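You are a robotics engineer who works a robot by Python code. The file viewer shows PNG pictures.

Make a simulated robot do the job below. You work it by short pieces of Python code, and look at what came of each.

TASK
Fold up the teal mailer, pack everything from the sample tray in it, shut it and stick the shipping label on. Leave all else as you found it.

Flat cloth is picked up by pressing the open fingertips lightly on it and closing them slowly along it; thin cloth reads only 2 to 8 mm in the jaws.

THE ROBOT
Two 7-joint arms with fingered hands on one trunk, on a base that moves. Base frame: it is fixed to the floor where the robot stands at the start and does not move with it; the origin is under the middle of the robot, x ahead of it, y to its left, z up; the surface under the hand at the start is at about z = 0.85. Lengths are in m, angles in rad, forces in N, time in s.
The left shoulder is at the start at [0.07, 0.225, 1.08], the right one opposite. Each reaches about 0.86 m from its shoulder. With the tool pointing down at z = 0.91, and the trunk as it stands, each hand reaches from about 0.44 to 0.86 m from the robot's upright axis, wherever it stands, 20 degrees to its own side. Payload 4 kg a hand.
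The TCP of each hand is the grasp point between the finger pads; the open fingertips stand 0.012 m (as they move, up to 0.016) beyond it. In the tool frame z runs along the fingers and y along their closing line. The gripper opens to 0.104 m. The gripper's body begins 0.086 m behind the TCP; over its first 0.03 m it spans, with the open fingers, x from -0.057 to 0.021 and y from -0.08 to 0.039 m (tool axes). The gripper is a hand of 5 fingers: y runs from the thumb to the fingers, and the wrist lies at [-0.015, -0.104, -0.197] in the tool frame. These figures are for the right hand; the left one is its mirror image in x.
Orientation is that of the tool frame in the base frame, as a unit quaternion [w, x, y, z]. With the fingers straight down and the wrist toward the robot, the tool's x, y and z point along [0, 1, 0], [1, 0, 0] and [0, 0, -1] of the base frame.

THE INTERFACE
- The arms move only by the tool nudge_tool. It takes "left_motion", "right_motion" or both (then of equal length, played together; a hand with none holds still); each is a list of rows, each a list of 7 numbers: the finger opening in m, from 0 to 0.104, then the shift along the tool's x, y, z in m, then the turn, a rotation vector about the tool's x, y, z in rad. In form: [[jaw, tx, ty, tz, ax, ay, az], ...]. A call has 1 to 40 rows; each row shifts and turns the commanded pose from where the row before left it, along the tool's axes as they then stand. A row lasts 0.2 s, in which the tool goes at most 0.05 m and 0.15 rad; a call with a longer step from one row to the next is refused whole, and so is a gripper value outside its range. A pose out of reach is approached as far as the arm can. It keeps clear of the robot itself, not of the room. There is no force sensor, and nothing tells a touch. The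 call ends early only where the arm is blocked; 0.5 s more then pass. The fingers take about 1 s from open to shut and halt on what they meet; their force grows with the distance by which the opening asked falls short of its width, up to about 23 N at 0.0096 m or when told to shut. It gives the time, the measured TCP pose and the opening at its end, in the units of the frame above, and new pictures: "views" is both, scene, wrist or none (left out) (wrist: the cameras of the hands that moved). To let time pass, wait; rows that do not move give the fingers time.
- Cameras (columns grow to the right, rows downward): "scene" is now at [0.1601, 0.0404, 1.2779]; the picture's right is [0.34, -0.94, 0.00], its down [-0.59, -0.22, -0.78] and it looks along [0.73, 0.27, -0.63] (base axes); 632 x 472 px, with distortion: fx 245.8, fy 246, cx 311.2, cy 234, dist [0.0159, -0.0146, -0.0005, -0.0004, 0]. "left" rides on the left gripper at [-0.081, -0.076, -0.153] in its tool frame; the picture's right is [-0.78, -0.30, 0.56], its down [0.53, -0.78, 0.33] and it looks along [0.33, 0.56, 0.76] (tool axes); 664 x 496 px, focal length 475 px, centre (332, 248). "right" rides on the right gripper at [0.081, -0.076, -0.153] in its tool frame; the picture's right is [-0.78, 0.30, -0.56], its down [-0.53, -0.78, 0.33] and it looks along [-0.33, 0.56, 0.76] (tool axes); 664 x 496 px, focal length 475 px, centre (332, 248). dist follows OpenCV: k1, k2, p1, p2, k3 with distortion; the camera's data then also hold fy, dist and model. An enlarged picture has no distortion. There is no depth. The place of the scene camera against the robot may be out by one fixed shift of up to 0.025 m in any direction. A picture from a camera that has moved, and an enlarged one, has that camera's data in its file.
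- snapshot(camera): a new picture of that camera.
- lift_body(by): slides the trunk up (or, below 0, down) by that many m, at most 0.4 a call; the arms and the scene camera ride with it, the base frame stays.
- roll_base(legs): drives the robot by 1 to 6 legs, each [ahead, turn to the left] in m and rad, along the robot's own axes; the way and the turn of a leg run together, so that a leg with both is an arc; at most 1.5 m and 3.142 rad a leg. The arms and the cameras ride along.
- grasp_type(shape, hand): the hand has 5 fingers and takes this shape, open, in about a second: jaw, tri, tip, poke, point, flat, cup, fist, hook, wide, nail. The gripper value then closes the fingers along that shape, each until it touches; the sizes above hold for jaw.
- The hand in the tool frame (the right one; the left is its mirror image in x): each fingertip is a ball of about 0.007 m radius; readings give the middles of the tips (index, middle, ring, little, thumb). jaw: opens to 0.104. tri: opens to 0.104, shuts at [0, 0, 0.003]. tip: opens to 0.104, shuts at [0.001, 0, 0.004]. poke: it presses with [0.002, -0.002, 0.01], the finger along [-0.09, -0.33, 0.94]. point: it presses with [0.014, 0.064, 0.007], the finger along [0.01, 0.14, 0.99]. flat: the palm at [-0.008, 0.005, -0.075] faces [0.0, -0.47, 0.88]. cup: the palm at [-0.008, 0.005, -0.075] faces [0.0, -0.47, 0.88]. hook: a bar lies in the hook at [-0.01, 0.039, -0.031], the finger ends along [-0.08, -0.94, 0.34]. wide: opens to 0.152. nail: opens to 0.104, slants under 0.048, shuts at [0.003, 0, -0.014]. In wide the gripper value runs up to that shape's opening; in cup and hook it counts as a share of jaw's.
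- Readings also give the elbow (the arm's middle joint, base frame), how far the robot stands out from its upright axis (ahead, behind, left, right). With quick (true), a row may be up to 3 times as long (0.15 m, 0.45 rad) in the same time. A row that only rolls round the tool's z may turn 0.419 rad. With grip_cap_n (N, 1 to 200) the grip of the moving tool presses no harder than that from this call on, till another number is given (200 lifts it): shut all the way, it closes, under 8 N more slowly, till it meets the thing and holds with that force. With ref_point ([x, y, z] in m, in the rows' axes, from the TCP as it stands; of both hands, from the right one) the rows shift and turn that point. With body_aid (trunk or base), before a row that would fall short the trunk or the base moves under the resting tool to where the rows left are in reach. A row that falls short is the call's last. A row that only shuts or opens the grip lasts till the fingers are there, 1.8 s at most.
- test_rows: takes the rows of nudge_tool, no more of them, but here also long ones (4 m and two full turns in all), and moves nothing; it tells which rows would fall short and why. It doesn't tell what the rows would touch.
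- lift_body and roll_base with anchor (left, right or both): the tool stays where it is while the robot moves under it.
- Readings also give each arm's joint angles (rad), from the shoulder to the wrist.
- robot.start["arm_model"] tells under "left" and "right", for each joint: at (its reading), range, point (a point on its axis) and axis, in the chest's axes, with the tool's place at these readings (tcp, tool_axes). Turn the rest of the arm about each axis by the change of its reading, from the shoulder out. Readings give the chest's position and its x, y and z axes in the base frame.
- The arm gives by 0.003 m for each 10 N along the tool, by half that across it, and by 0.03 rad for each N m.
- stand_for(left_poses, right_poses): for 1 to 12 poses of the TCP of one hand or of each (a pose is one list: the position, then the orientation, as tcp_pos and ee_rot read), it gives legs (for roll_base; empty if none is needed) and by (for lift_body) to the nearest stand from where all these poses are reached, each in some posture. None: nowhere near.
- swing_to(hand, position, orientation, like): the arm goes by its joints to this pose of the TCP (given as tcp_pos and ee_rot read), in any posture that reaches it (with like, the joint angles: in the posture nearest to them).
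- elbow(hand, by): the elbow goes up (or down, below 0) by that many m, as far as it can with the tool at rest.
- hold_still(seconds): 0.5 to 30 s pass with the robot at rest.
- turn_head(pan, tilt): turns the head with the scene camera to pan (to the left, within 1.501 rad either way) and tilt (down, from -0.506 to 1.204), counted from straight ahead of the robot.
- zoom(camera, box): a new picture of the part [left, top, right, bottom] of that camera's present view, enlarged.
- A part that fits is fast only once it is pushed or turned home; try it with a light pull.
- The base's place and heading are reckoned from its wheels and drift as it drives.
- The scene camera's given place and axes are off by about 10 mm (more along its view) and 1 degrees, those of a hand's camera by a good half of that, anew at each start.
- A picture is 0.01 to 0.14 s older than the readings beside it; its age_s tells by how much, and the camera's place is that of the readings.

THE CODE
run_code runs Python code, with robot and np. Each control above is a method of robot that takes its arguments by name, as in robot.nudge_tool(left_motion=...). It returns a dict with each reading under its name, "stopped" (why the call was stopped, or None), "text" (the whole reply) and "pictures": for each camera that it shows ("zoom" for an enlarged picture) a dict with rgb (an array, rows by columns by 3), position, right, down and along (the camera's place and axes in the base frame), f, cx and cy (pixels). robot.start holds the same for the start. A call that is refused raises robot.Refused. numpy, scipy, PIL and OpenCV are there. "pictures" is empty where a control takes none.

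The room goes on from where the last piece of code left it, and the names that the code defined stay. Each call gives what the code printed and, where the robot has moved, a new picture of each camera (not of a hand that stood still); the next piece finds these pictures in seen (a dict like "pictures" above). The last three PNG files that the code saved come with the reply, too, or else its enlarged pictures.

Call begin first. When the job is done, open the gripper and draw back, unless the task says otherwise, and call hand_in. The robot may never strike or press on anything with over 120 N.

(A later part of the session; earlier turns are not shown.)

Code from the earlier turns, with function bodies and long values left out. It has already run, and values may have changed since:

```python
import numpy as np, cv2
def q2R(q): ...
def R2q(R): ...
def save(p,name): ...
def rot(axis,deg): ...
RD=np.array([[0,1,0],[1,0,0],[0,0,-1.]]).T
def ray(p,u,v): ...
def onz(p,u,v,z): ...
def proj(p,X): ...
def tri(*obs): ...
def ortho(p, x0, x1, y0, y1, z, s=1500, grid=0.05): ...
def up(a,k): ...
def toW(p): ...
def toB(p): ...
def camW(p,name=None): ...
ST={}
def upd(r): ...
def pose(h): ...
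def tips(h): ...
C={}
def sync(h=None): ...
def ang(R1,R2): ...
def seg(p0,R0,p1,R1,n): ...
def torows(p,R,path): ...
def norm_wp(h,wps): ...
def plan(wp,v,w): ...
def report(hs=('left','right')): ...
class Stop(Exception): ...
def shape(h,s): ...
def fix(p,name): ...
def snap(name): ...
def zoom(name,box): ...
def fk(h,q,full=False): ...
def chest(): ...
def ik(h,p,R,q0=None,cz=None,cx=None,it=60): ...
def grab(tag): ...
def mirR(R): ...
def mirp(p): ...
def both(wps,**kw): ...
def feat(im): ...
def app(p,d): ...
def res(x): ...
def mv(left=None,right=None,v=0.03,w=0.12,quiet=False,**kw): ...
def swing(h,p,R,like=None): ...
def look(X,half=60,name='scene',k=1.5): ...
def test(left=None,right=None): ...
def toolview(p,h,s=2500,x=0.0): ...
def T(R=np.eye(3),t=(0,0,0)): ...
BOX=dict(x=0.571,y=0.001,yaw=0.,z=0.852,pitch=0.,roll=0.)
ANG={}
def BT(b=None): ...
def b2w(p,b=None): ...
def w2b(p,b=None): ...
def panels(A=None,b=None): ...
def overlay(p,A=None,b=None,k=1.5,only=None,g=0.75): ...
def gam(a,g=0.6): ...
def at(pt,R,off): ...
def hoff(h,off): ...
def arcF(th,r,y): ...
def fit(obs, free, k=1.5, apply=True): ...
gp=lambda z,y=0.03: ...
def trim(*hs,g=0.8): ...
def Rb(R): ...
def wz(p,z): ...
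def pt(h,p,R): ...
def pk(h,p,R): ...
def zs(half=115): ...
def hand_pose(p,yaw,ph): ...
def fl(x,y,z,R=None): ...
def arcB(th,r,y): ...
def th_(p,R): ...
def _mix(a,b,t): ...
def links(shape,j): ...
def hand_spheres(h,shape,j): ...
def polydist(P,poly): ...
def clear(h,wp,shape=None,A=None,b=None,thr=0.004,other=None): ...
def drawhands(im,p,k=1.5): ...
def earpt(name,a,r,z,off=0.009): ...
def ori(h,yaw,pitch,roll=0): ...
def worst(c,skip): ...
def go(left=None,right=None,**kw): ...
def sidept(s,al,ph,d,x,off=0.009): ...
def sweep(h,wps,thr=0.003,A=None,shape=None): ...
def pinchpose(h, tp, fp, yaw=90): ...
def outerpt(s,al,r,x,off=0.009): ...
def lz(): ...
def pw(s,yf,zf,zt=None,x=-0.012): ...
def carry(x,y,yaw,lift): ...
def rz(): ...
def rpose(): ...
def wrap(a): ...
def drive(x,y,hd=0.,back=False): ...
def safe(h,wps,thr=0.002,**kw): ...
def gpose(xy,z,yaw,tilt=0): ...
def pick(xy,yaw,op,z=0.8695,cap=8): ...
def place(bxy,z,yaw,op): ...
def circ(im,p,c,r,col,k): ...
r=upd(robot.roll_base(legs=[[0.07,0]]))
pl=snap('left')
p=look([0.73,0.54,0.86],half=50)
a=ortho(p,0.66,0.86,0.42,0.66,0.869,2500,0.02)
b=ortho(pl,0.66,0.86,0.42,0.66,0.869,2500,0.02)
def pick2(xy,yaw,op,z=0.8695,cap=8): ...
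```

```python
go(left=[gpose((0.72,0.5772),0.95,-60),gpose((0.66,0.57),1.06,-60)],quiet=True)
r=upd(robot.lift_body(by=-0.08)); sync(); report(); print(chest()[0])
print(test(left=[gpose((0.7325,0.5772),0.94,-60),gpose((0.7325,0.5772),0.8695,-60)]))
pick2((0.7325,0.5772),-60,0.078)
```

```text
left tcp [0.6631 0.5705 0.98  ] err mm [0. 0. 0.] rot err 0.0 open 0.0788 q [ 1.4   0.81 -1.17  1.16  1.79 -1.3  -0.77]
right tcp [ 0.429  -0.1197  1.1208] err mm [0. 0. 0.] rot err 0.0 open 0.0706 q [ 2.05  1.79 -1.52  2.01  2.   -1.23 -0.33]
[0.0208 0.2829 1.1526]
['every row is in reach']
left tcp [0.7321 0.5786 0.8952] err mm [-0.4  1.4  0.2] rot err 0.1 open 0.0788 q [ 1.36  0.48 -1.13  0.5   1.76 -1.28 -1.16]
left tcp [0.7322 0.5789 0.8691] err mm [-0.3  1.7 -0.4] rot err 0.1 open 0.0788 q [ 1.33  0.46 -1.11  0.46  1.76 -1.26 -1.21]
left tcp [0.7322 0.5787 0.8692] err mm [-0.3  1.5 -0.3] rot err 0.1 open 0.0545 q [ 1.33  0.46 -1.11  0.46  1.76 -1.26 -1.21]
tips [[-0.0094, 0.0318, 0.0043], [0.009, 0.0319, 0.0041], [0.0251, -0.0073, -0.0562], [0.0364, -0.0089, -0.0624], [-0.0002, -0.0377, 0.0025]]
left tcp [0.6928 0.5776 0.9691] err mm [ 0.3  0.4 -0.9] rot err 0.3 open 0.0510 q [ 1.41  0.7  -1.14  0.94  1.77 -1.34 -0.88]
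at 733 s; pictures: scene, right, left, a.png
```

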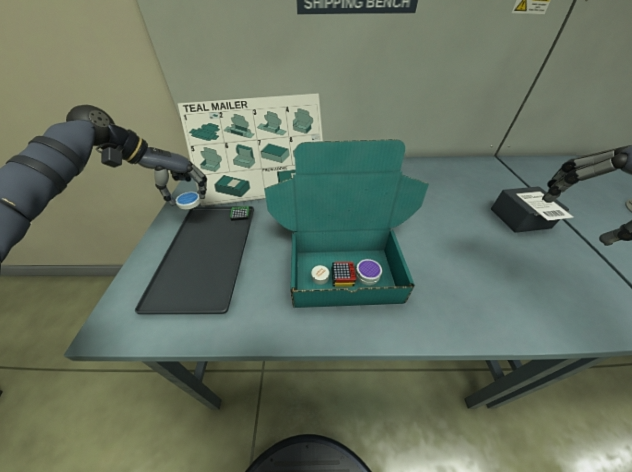

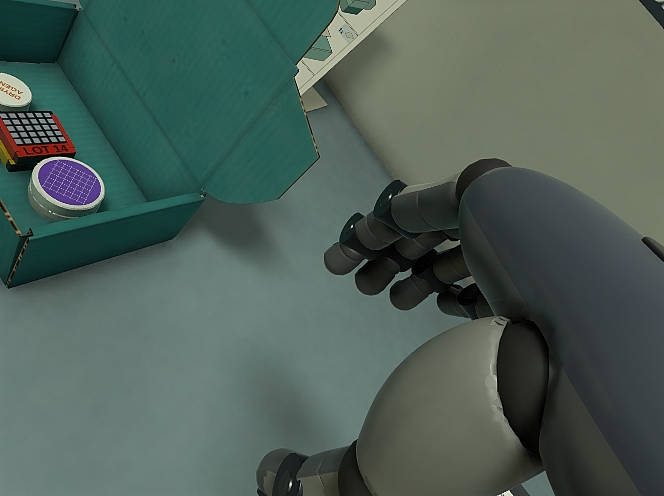

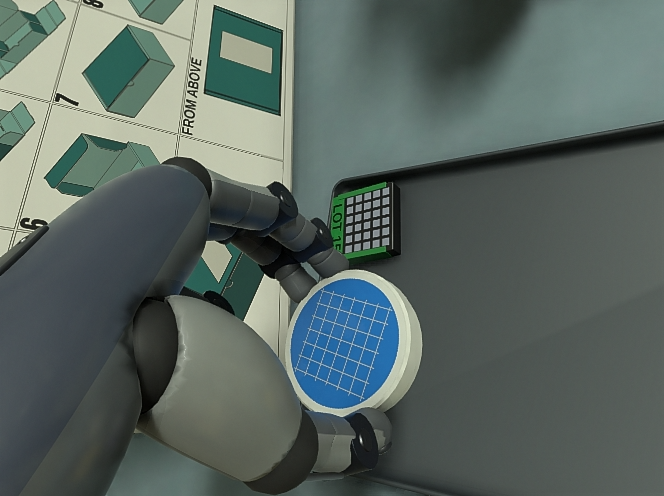

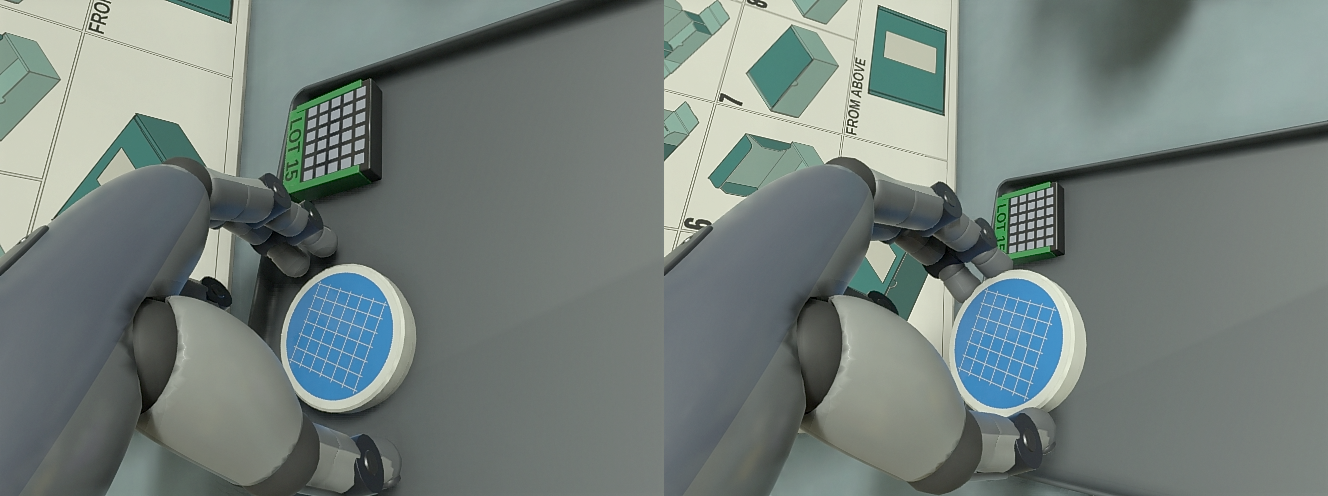

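```python
print(ST['left_fingertips'],ST['left_opening'])
z=zoom('left',[160,0,320,130]); save(np.rot90(gam(z['rgb'],.8),-1).copy(),'a.png')
z=look(C['left'][0],half=35); save(gam(z['rgb'],.7),'b.png')
xy=b2w([-0.003,-0.056,0])[:2]; yw=-20+BOX['yaw']
print(test(left=[gpose((0.52,0.50),0.97,yw),gpose((0.49,0.35),0.97,yw),gpose(xy,0.97,yw),gpose(xy,0.8955,yw)]))
print(sweep('left',[gpose((0.52,0.50),0.97,yw),gpose((0.49,0.35),0.97,yw),gpose(xy,0.97,yw),gpose(xy,0.8955,yw)],thr=0.01))
```

```text
[[-0.0094, 0.0318, 0.0043], [0.0086, 0.0308, 0.0031], [0.0246, -0.004, -0.0657], [0.0372, -0.0051, -0.0706], [-0.0001, -0.0357, 0.0025]] 0.051
['every row is in reach']
{}
at 733 s; pictures: scene, a.png, b.png
```

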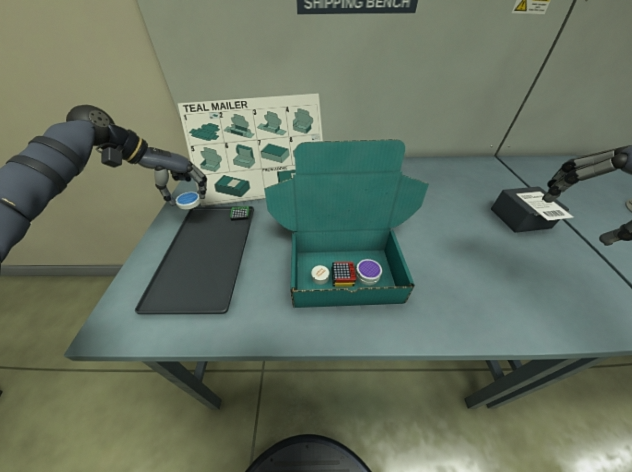

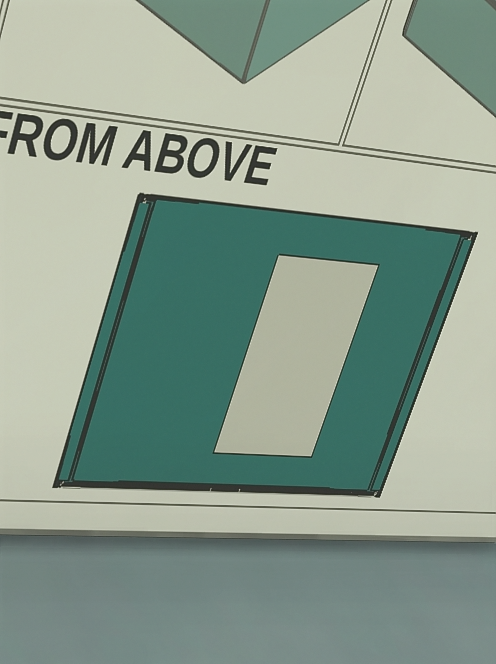

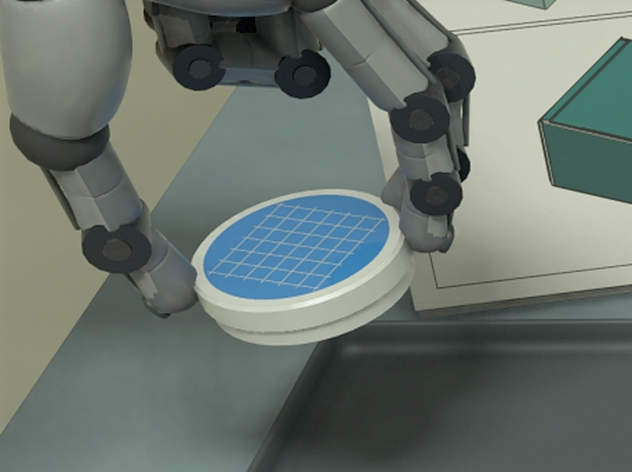

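```python
H_=cv2.getPerspectiveTransform(np.float32([[138,194],[476,233],[380,497],[53,487]]),np.float32([[0.082,0.1255],[0.082,-0.1255],[-0.082,-0.1255],[-0.082,0.1255]]))
print(cv2.perspectiveTransform(np.float32([[[279,254],[378,265],[312,457],[213,453]]]),H_))
def place2(bxy,z,yaw,op):
    xy=b2w([bxy[0],bxy[1],0])[:2]; yw=yaw+BOX['yaw']
    c=clear('left',gpose(xy,z,yw)+(op,),thr=0.004); print('at place',c)
    safe('left',[gpose((0.52,0.50),0.97,yw),gpose((0.49,0.35),0.97,yw),gpose(xy,0.97,yw),gpose(xy,z+0.02,yw)],v=0.022,quiet=True); trim('left')
    go(left=[gpose(xy,z,yw)],v=0.004)
    a=snap('left')
    go(left=[(None,None,op),None],quiet=True)
    go(left=[gpose(xy,z+0.02,yw)],v=0.008,quiet=True); safe('left',[gpose(xy,0.98,yw),gpose((0.49,0.38),0.99,yw),gpose((0.52,0.50),0.99,yw)],quiet=True)
    save(gam(np.hstack([a['rgb'],snap('left')['rgb']]),.7),'b.png')
place2((-0.003,-0.056),0.8975,-20,0.072)
save(gam(zs(70)['rgb'],.7),'c.png')
```

```text
[[[ 0.0585  0.017 ]
  [ 0.058  -0.0585]
  [-0.0581 -0.0588]
  [-0.0582  0.0182]]]
at place {}
left tcp [0.5219 0.1243 0.918 ] err mm [0.4 0.9 0.5] rot err 0.3 open 0.0509 q [ 1.44 -0.03 -1.54  1.58  0.82 -1.42  1.31]
left tcp [0.5218 0.1248 0.8969] err mm [ 0.4  1.4 -0.6] rot err 0.3 open 0.0508 q [ 1.4  -0.03 -1.56  1.57  0.78 -1.4   1.32]
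at 748 s; pictures: scene, left, b.png, c.png
```

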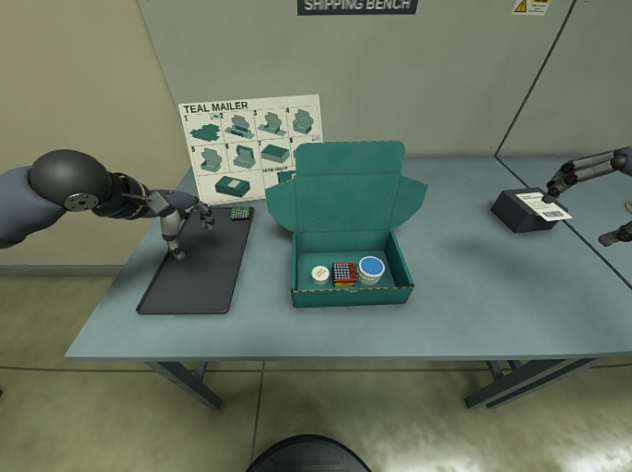

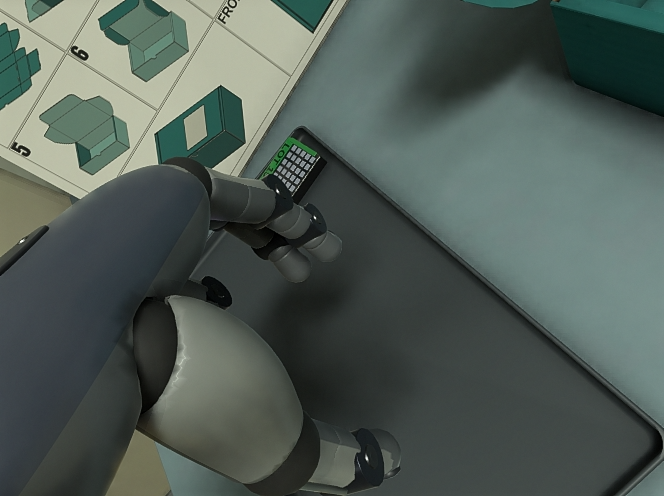

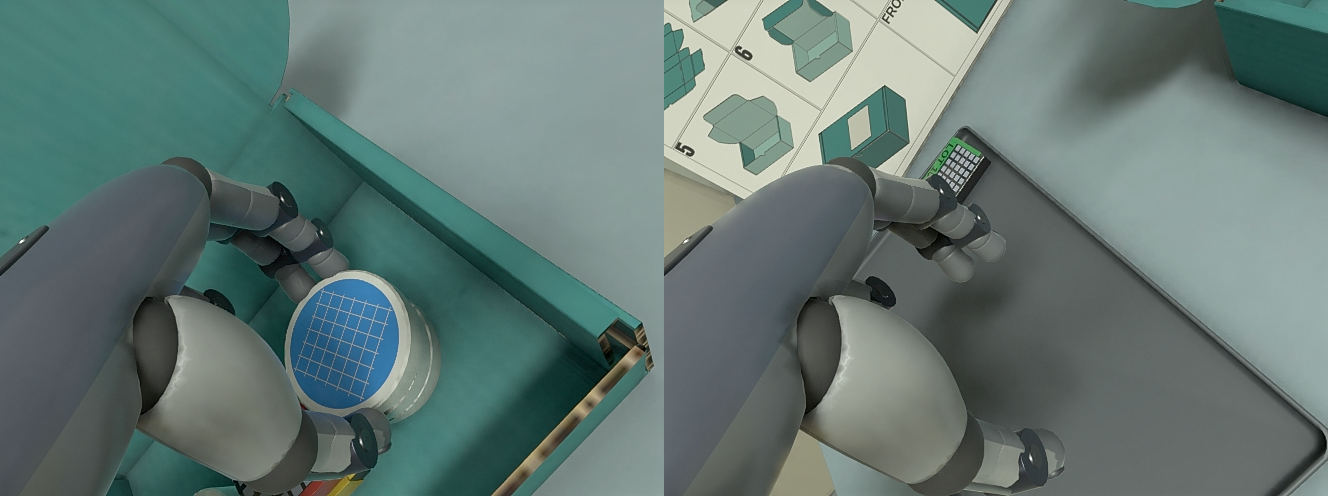

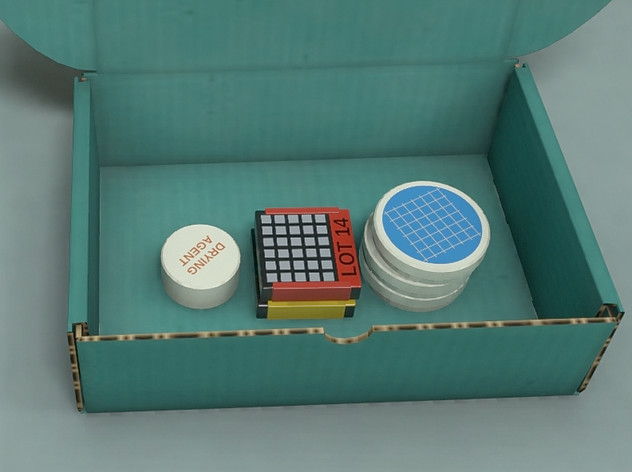

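```python
X0=np.array([0.755,0.478,0.866])
safe('left',[gpose((0.69,0.575),0.92,-60)+(0.078,)],quiet=True)
v1=look(X0,half=90,name='left')
safe('left',[gpose((0.66,0.54),0.93,-10)],quiet=True)
v2=look(X0,half=90,name='left')
v3=look(X0,half=25)
save(gam(np.hstack([v1['rgb'],v2['rgb']]),.6),'a.png'); save(gam(v3['rgb'],.6),'b.png')
print(v1['position'],v2['position'],v3['position'])
```

```text
[0.5825 0.6028 1.074 ] [0.57   0.4746 1.0833] [0.1664 0.2621 1.3527]
at 752 s; pictures: scene, left, a.png, b.png
```

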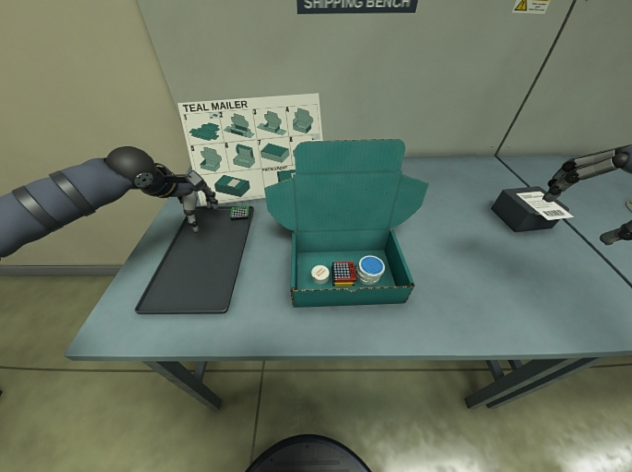

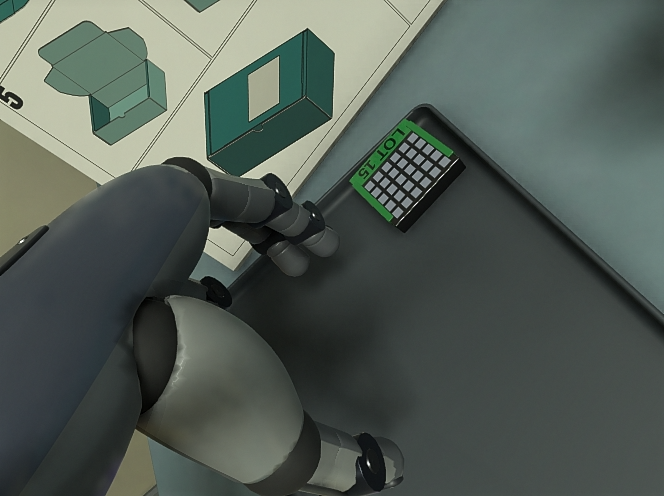

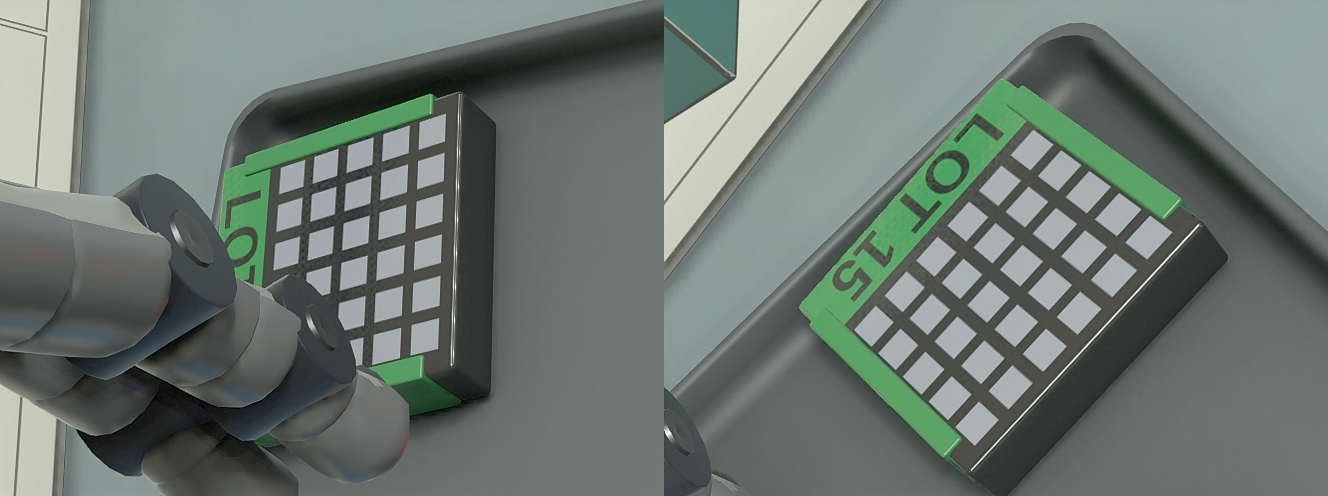

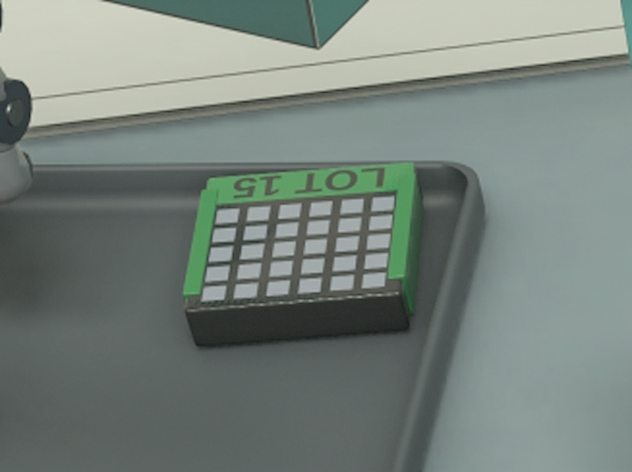

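```python
def ray(p,u,v):
    d=p['along']+p['right']*(u-p['cx'])/p['f']+p['down']*(v-p['cy'])/p['f']; return p['position'],d/np.linalg.norm(d)
def tri3(*o):
    A=np.zeros((3,3));b=np.zeros(3)
    for p,u,v in o:
        c,d=ray(p,u,v); M=np.eye(3)-np.outer(d,d); A+=M;b+=M@c
    X=np.linalg.solve(A,b); return X,[round(float(np.linalg.norm(np.cross(X-ray(*q)[0],ray(*q)[1])))*1000,1) for q in o]
print('near right top',tri3((v1,458,94),(v2,1199-664,223),(v3,402,290)))
print('near left top',tri3((v1,452,366),(v2,970-664,472),(v3,186,308)))
print('far right top',tri3((v1,226,169),(v2,1003-664,80),(v3,414,163)))
print('far left top',tri3((v2,799-664,305),(v3,208,179)))
print('near right bottom',tri3((v1,495,122),(v2,1227-664,259),(v3,409,329)))
print('tray corner',tri3((v1,243,112),(v2,1077-664,23),(v3,466,166)))
for zz in (0.860,0.864,0.868):
    print(zz,'far rim',onz(v1,215,230,zz),onz(v2,900-664,170,zz),onz(v3,120,164,zz),' right rim',onz(v1,480,42,zz),onz(v2,1250-664,175,zz),onz(v3,455,340,zz))
print('card bottom',onz(v1,88,20,.851),onz(v1,60,480,.851),onz(v3,30,139,.851),onz(v3,630,65,.851))
print('card pic corner',tri3((v2,735-664,77),(v3,318,48)))
```

```text
near right top (array([0.7324, 0.4536, 0.8665]), [0.2, 1.1, 1.0])
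near left top (array([0.7262, 0.5034, 0.8673]), [0.3, 0.9, 0.6])
far right top (array([0.7808, 0.4586, 0.8672]), [0.5, 1.0, 0.6])
far left top (array([0.7738, 0.5081, 0.8688]), [0.2, 0.2])
near right bottom (array([0.7313, 0.4536, 0.8559]), [0.5, 0.9, 0.4])
tray corner (array([0.7806, 0.4452, 0.8655]), [0.8, 1.8, 1.1])
0.86 far rim [0.7884 0.466  0.86  ] [0.7882 0.4812 0.86  ] [0.7917 0.5364 0.86  ]  right rim [0.7341 0.4393 0.86  ] [0.7361 0.4434 0.86  ] [0.7228 0.44   0.86  ]
0.864 far rim [0.7846 0.4686 0.864 ] [0.7843 0.4811 0.864 ] [0.7866 0.5341 0.864 ]  right rim [0.7313 0.4424 0.864 ] [0.7331 0.444  0.864 ] [0.7182 0.4385 0.864 ]
0.868 far rim [0.7807 0.4711 0.868 ] [0.7804 0.481  0.868 ] [0.7815 0.5319 0.868 ]  right rim [0.7285 0.4454 0.868 ] [0.7301 0.4445 0.868 ] [0.7137 0.4371 0.868 ]
card bottom [0.846  0.4006 0.851 ] [0.8264 0.509  0.851 ] [0.814  0.5675 0.851 ] [0.8432 0.4142 0.851 ]
card pic corner (array([0.8292, 0.4919, 0.8673]), [0.6, 0.6])
at 752 s; pictures: none, as the robot has not moved
```

```python
Rg=rot('z',8)@RD; go(left=[(None,None,0.078),None],quiet=True)
ft=np.array(ST['left_fingertips']); print(ft); off=(ft[0]+ft[1])/2
fe=np.array([0.7773,0.4833,0]); ux=rot('z',8)@[1,0,0]
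def fp(p,z): return (at(wz(p,z),Rg,off),Rg)
safe('left',[fp(fe-0.03*ux,0.92),fp(fe+0.0025*ux,0.89)],quiet=True); trim('left')
go(left=[fp(fe+0.0025*ux,0.8765)],v=0.004); print(tips('left')[:2])
a=look(X0,half=110,name='left'); b=look(X0,half=30)
save(gam(a['rgb'],.6),'a.png'); save(gam(b['rgb'],.6),'b.png')
```

```text
[[-0.0089  0.0455  0.0037]
 [ 0.0075  0.0463  0.0038]
 [ 0.0248 -0.0065 -0.0551]
 [ 0.0368 -0.0083 -0.0619]
 [ 0.0005 -0.047   0.0033]]
left tcp [0.7353 0.4782 0.8938] err mm [1.1 0.2 0. ] rot err 0.3 open 0.0801 q [ 1.39  0.53 -1.46  1.24  0.91 -1.13  0.95]
left tcp [0.7354 0.4778 0.88  ] err mm [ 1.2 -0.1 -0.2] rot err 0.3 open 0.0801 q [ 1.37  0.52 -1.46  1.22  0.89 -1.11  0.96]
[[0.7817 0.4752 0.8761]
 [0.7803 0.4915 0.876 ]]
at 756 s; pictures: scene, left, a.png, b.png
```

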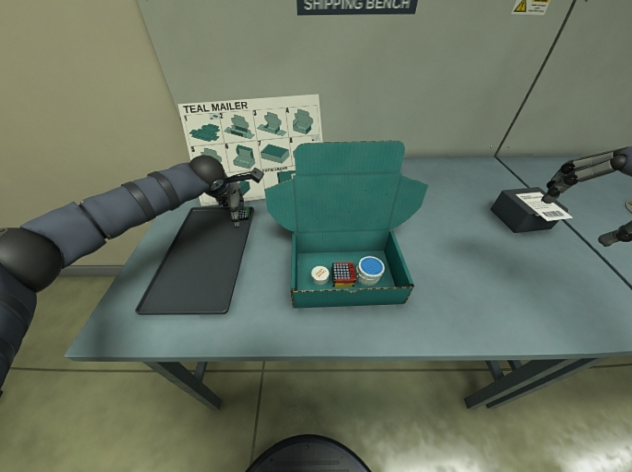

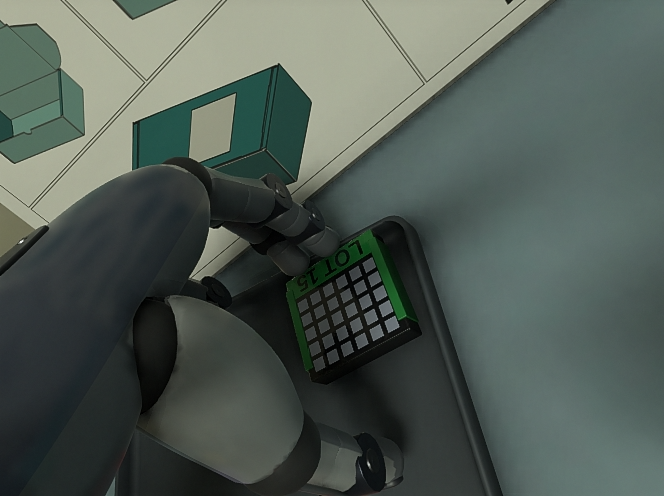

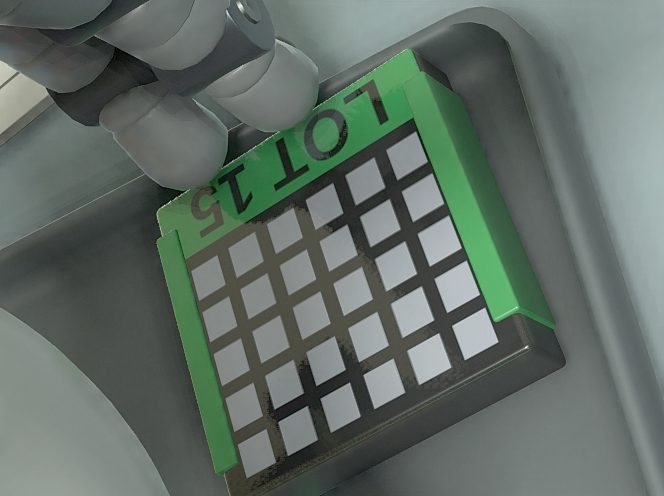

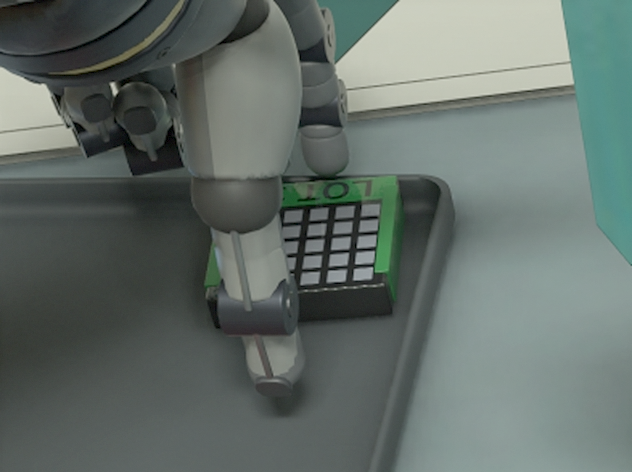

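```python
go(left=[fp(fe+0.001*ux,0.874)],v=0.002); print(tips('left')[:2])
go(left=[fp(fe-0.011*ux,0.874)],v=0.003); print(tips('left')[:2])
a=look(X0,half=110,name='left'); b=look(X0,half=30)
save(gam(a['rgb'],.6),'a.png'); save(gam(b['rgb'],.6),'b.png')
```

```text
left tcp [0.7353 0.4785 0.8769] err mm [ 2.5  0.7 -0.9] rot err 0.3 open 0.0801 q [ 1.37  0.52 -1.46  1.22  0.88 -1.1   0.96]
[[0.7816 0.4758 0.8731]
 [0.7801 0.4922 0.873 ]]
left tcp [0.7234 0.4774 0.877 ] err mm [ 2.5  1.3 -0.8] rot err 0.3 open 0.0801 q [ 1.36  0.55 -1.46  1.29  0.87 -1.13  1.  ]
[[0.7697 0.4747 0.8732]
 [0.7683 0.4911 0.8731]]
at 758 s; pictures: scene, left, a.png, b.png
```

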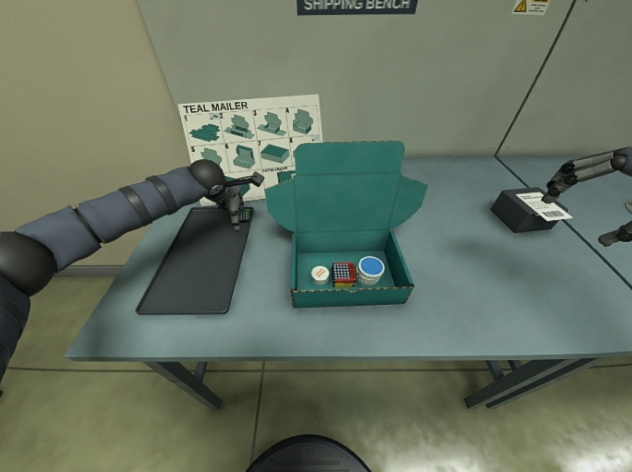

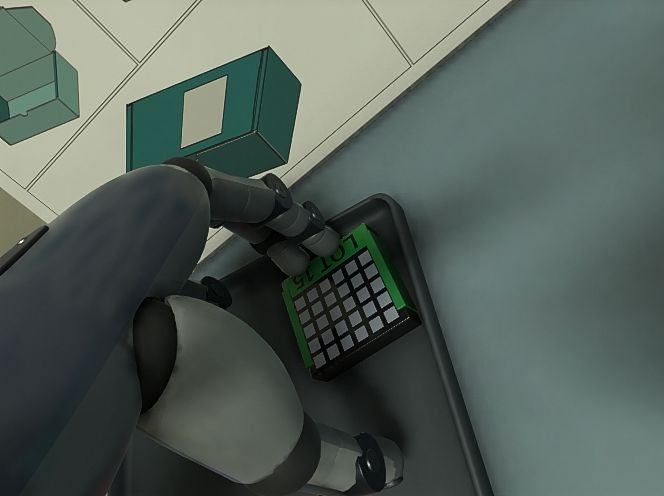

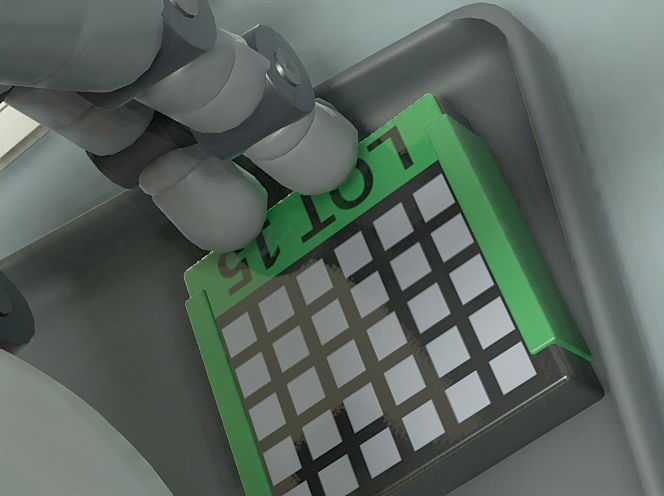

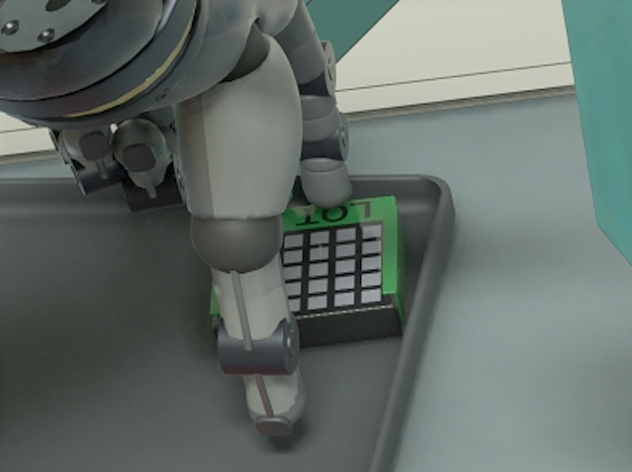

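```python
go(left=[fp(fe-0.011*ux+[-0.025,0.006,0],0.8738)],v=0.004); print(tips('left')[:2])
go(left=[fp(fe-0.008*ux+[-0.025,0.006,0],0.895)],v=0.008)
a=snap('left'); b=look([0.72,0.485,0.866],half=30)
save(gam(np.hstack([ortho(a,0.66,0.80,0.42,0.56,0.8672,4000,0.01),ortho(b,0.66,0.80,0.42,0.56,0.8672,4000,0.01)]),.6),'a.png')
```

```text
left tcp [0.6967 0.4825 0.8769] err mm [ 0.8  0.4 -0.7] rot err 0.3 open 0.0801 q [ 1.35  0.63 -1.48  1.43  0.84 -1.15  1.06]
[[0.743  0.4799 0.8732]
 [0.7415 0.4969 0.8733]]
left tcp [0.7013 0.4811 0.8978] err mm [ 2.5 -1.4 -1. ] rot err 0.4 open 0.0801 q [ 1.38  0.62 -1.46  1.43  0.88 -1.19  1.04]
at 761 s; pictures: scene, left, a.png
```

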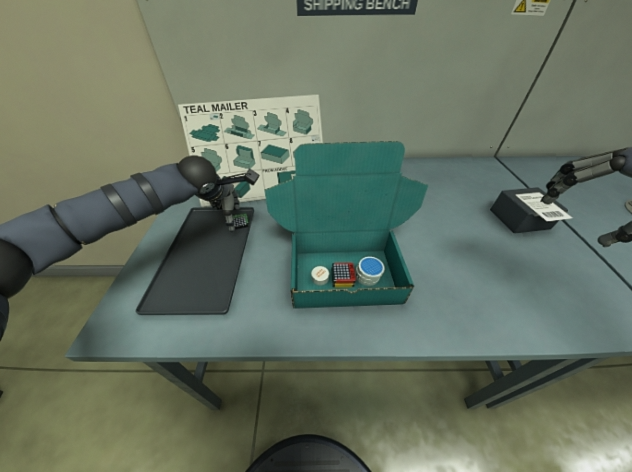

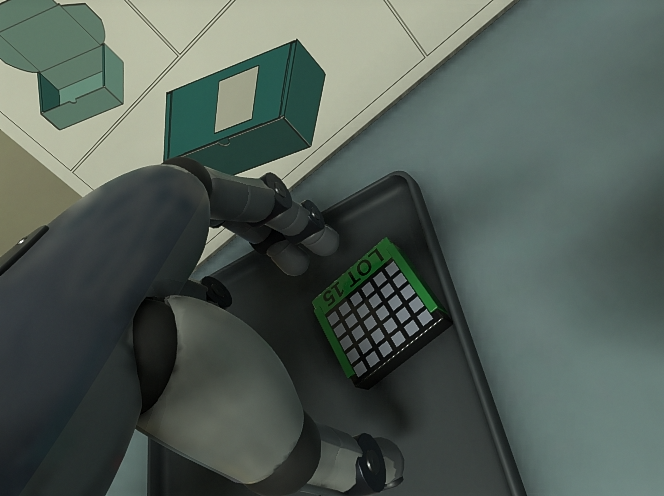

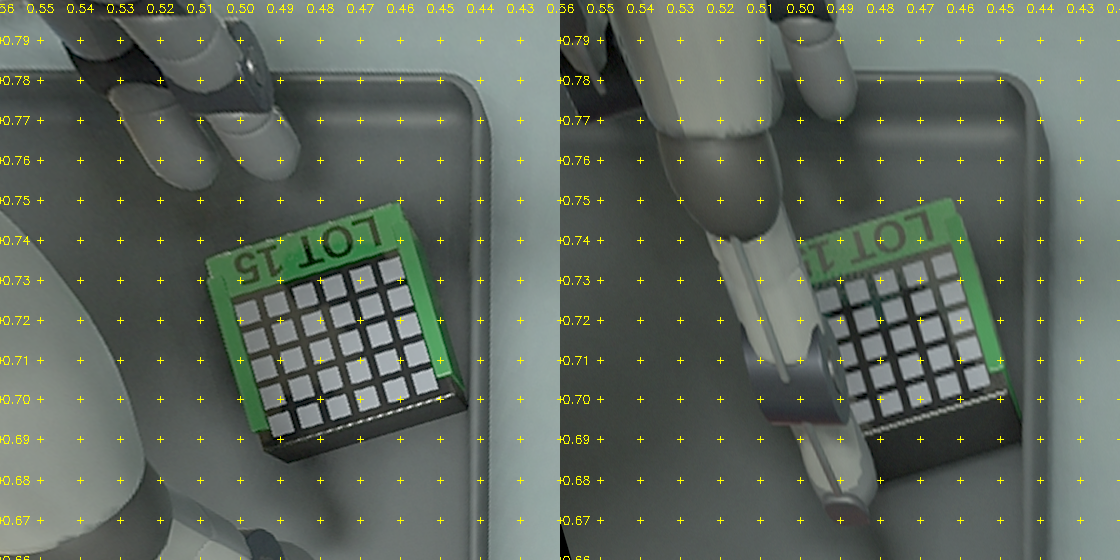

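```python
xy=(0.7185,0.478); yaw=16
go(left=[gpose(xy,0.895,yaw)+(0.068,),None],quiet=True); trim('left')
go(left=[gpose(xy,0.8685,yaw)],v=0.006)
a=snap('left')
go(left=[(None,None,0.0)],grip_cap_n=8); print('tips',ST['left_fingertips'])
go(left=[gpose(xy,0.89,yaw)],v=0.006,quiet=True); go(left=[gpose((0.68,0.52),0.97,5)],v=0.02)
save(gam(np.hstack([a['rgb'],snap('left')['rgb']]),.7),'a.png')
save(gam(look(C['left'][0],half=35)['rgb'],.7),'b.png')
```

```text
left tcp [0.7194 0.4783 0.8927] err mm [ 0.9  0.3 -2.3] rot err 0.1 open 0.0701 q [ 1.38  0.54 -1.45  1.32  0.83 -1.24  1.15]
left tcp [0.7172 0.478  0.8686] err mm [-1.3 -0.   0.1] rot err 0.1 open 0.0701 q [ 1.37  0.53 -1.5   1.3   0.82 -1.2   1.18]
left tcp [0.7171 0.4781 0.8688] err mm [-1.4  0.1  0.3] rot err 0.2 open 0.0479 q [ 1.37  0.53 -1.5   1.3   0.82 -1.2   1.18]
tips [[-0.0084, 0.0282, 0.005], [0.0084, 0.0286, 0.0032], [0.0245, -0.0067, -0.0552], [0.037, -0.0078, -0.0622], [0.0003, -0.0361, 0.0038]]
left tcp [0.6818 0.5212 0.9678] err mm [ 1.8  1.2 -2.2] rot err 0.2 open 0.0447 q [ 1.48  0.76 -1.41  1.54  1.   -1.25  0.91]
at 768 s; pictures: scene, left, a.png, b.png
```

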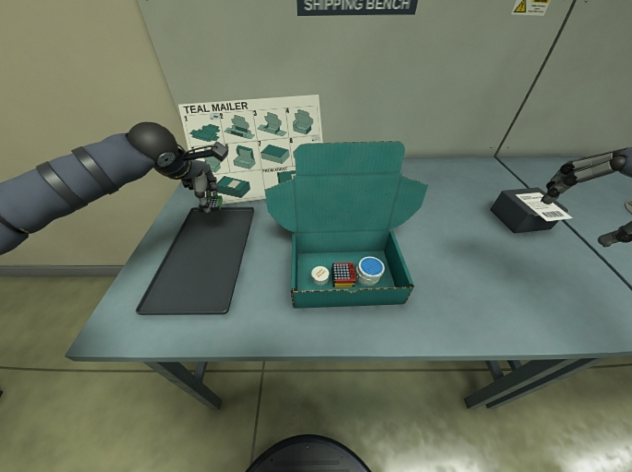

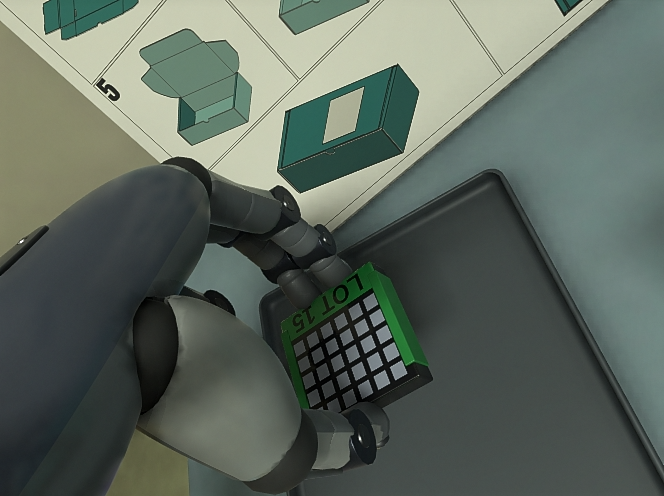

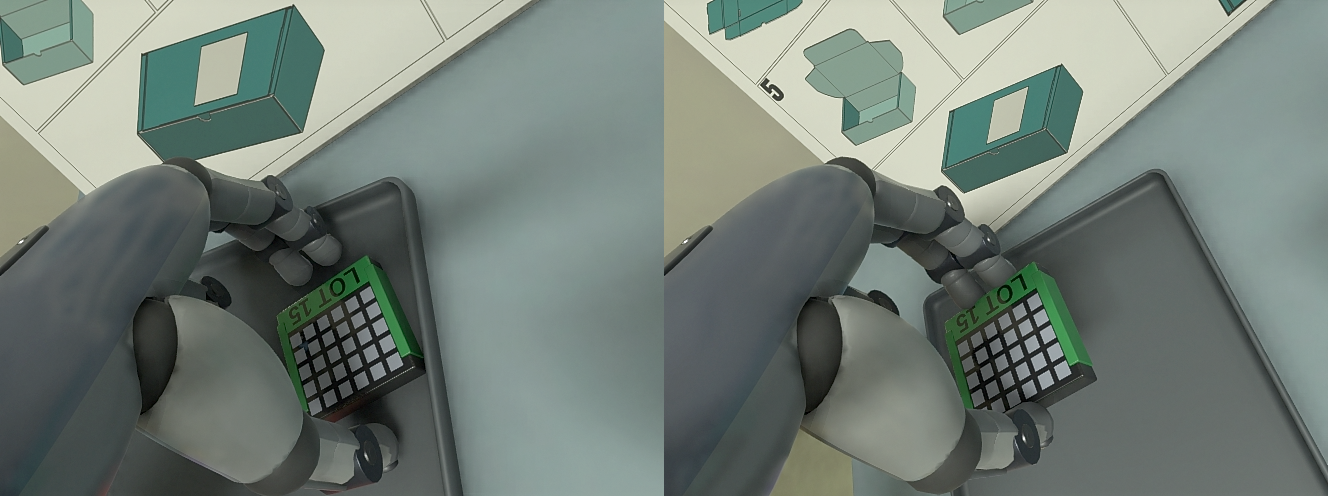

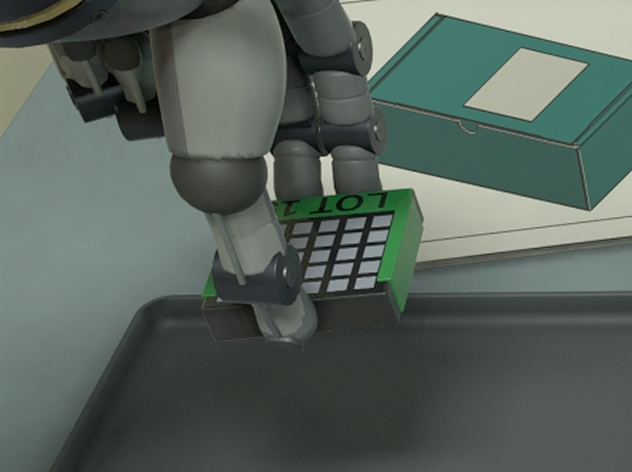

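```python
place2((-0.002,0.008),0.8925,-2,0.064)
save(gam(zs(70)['rgb'],.7),'c.png')
```

```text
at place {}
left tcp [0.5218 0.1888 0.9104] err mm [ 1.1  1.3 -2.1] rot err 0.4 open 0.0431 q [ 1.42  0.07 -1.56  1.7   0.78 -1.61  1.6 ]
left tcp [0.5223 0.1876 0.8929] err mm [1.6 0.1 0.4] rot err 0.3 open 0.0432 q [ 1.39  0.07 -1.59  1.7   0.74 -1.59  1.61]
at 782 s; pictures: scene, left, b.png, c.png
```

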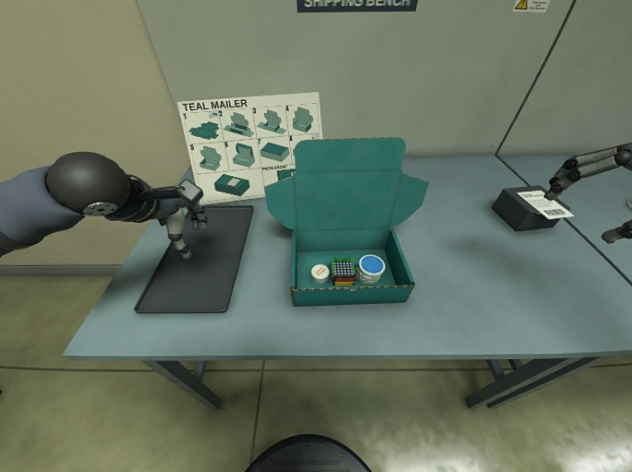

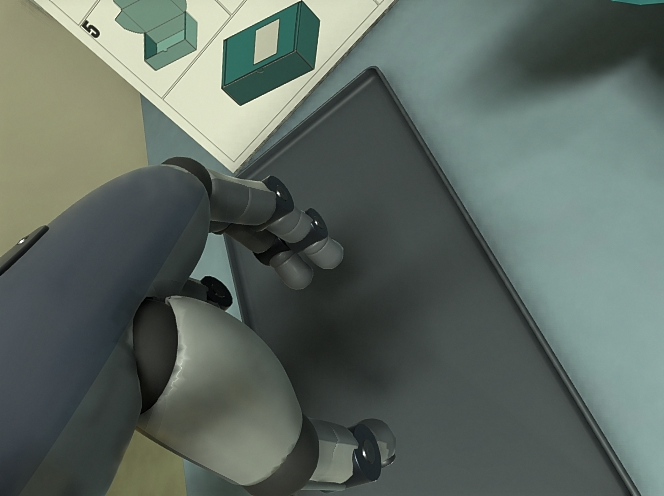

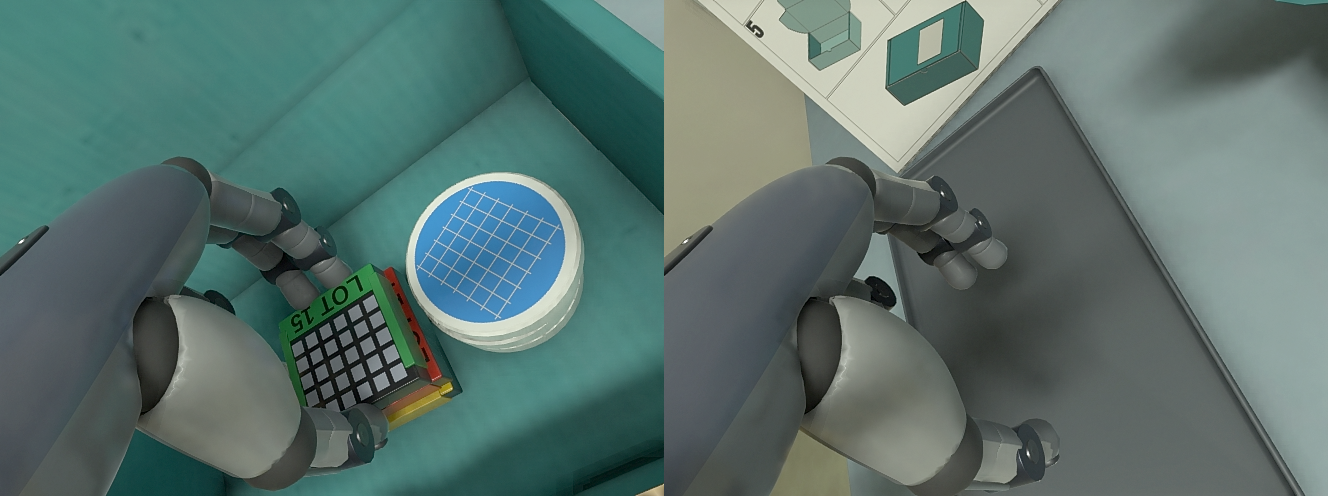

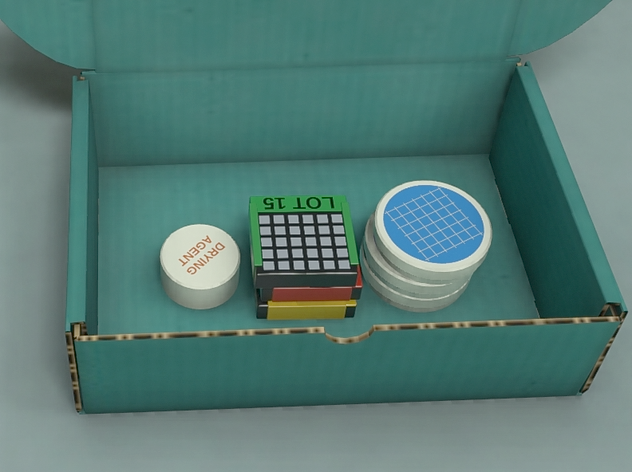

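```python
safe('left',[(np.array([0.60,0.47,1.08]),rot('z',0)@rot('y',-50)@RD)],quiet=True)
p=snap('left'); save(gam(p['rgb'],.8),'a.png')
```

```text
at 785 s; pictures: scene, left, a.png
```

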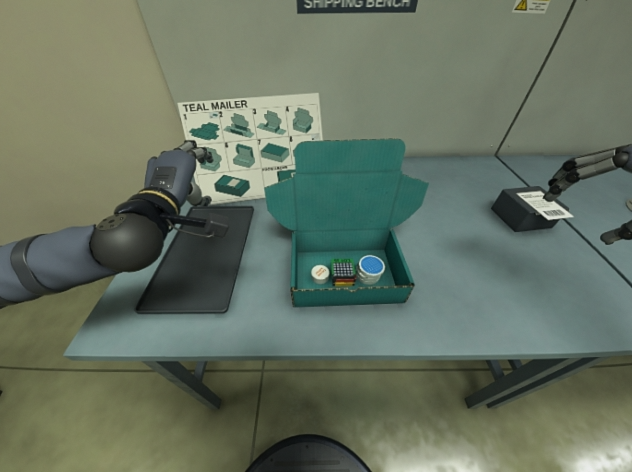

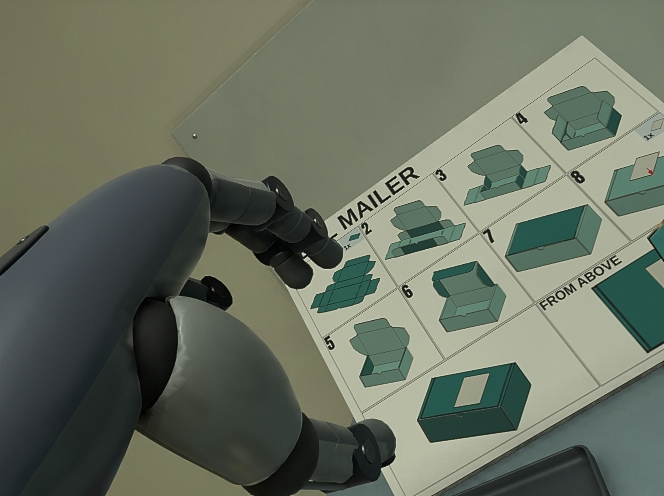

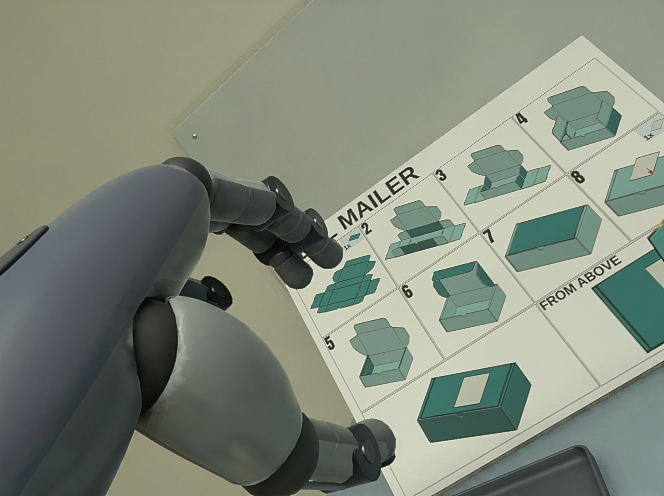

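```python
z1=zoom('left',[400,240,530,340]); z2=zoom('left',[540,110,664,230])
save(gam(np.hstack([z1['rgb'],z2['rgb']]),.7),'a.png')
print(ANG,BOX,chest()[0])
```

```text
{'F': np.float64(87.76639982481053), 'B': np.float64(90.40444695369958), 'lid': np.float64(-6.004155188666612), 'BR': 90, 'FR': 90, 'SR': 90, 'IR': 180, 'BL': 92, 'FL': 90, 'SL': 90, 'IL': 180} {'x': np.float64(0.5229250008389069), 'y': np.float64(0.17950549508791164), 'yaw': np.float64(1.5907007247045635), 'z': 0.852, 'pitch': 0, 'roll': 0} [0.0215 0.2832 1.1491]
at 785 s; pictures: a.png
```

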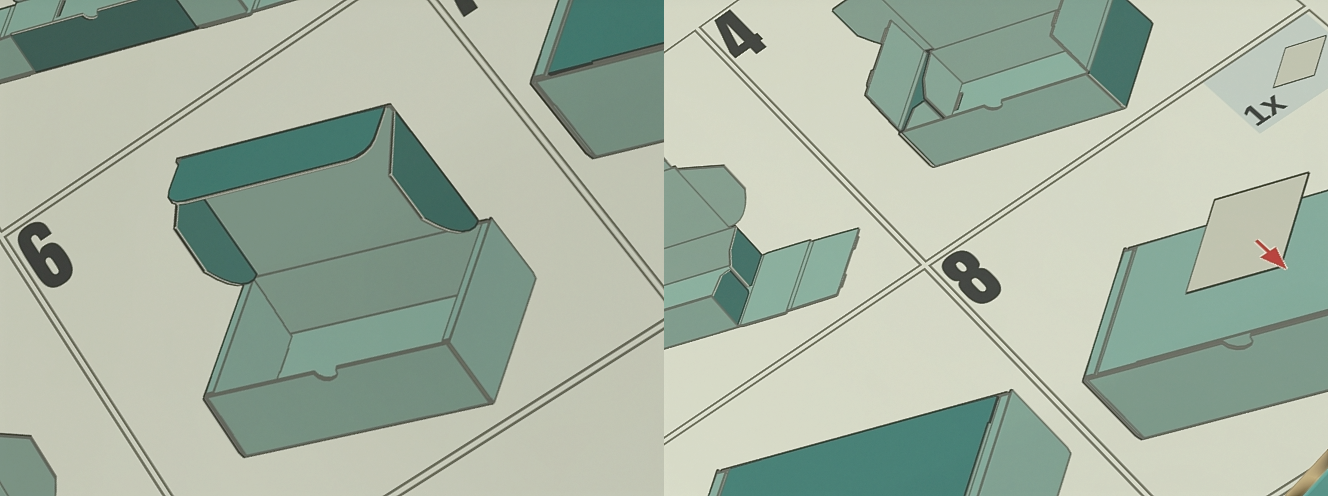

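```python
import time; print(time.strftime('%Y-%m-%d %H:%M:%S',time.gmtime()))
safe('left',[(np.array([0.45,0.55,1.12]),rot('y',-45)@RD,0.07)],quiet=True)
r=upd(robot.lift_body(by=0.12)); sync(); report(); print(chest()[0])
drive(-0.04,0.18,0.025,back=True)
report()
p=zs(); save(overlay(p),'a.png')
```

```text
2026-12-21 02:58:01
['left hand would fall short: row 1 (row 1: joint 4 at its end (1 is at the shoulder); short by 0.107 m and 0.052 rad; the last pose is in reach with the trunk moved by -0.15 m; with body_aid the robot looks for a place from which the rows are in reach)']
Traceback (most recent call last):
  File "code115", line 2, in <module>
    safe('left',[(np.array([0.45,0.55,1.12]),rot('y',-45)@RD,0.07)],quiet=True)
    ~~~~^^^^^^^^^^^^^^^^^^^^^^^^^^^^^^^^^^^^^^^^^^^^^^^^^^^^^^^^^^^^^^^^^^^^^^^
Stop: not in reach
at 785 s; pictures: scene
```

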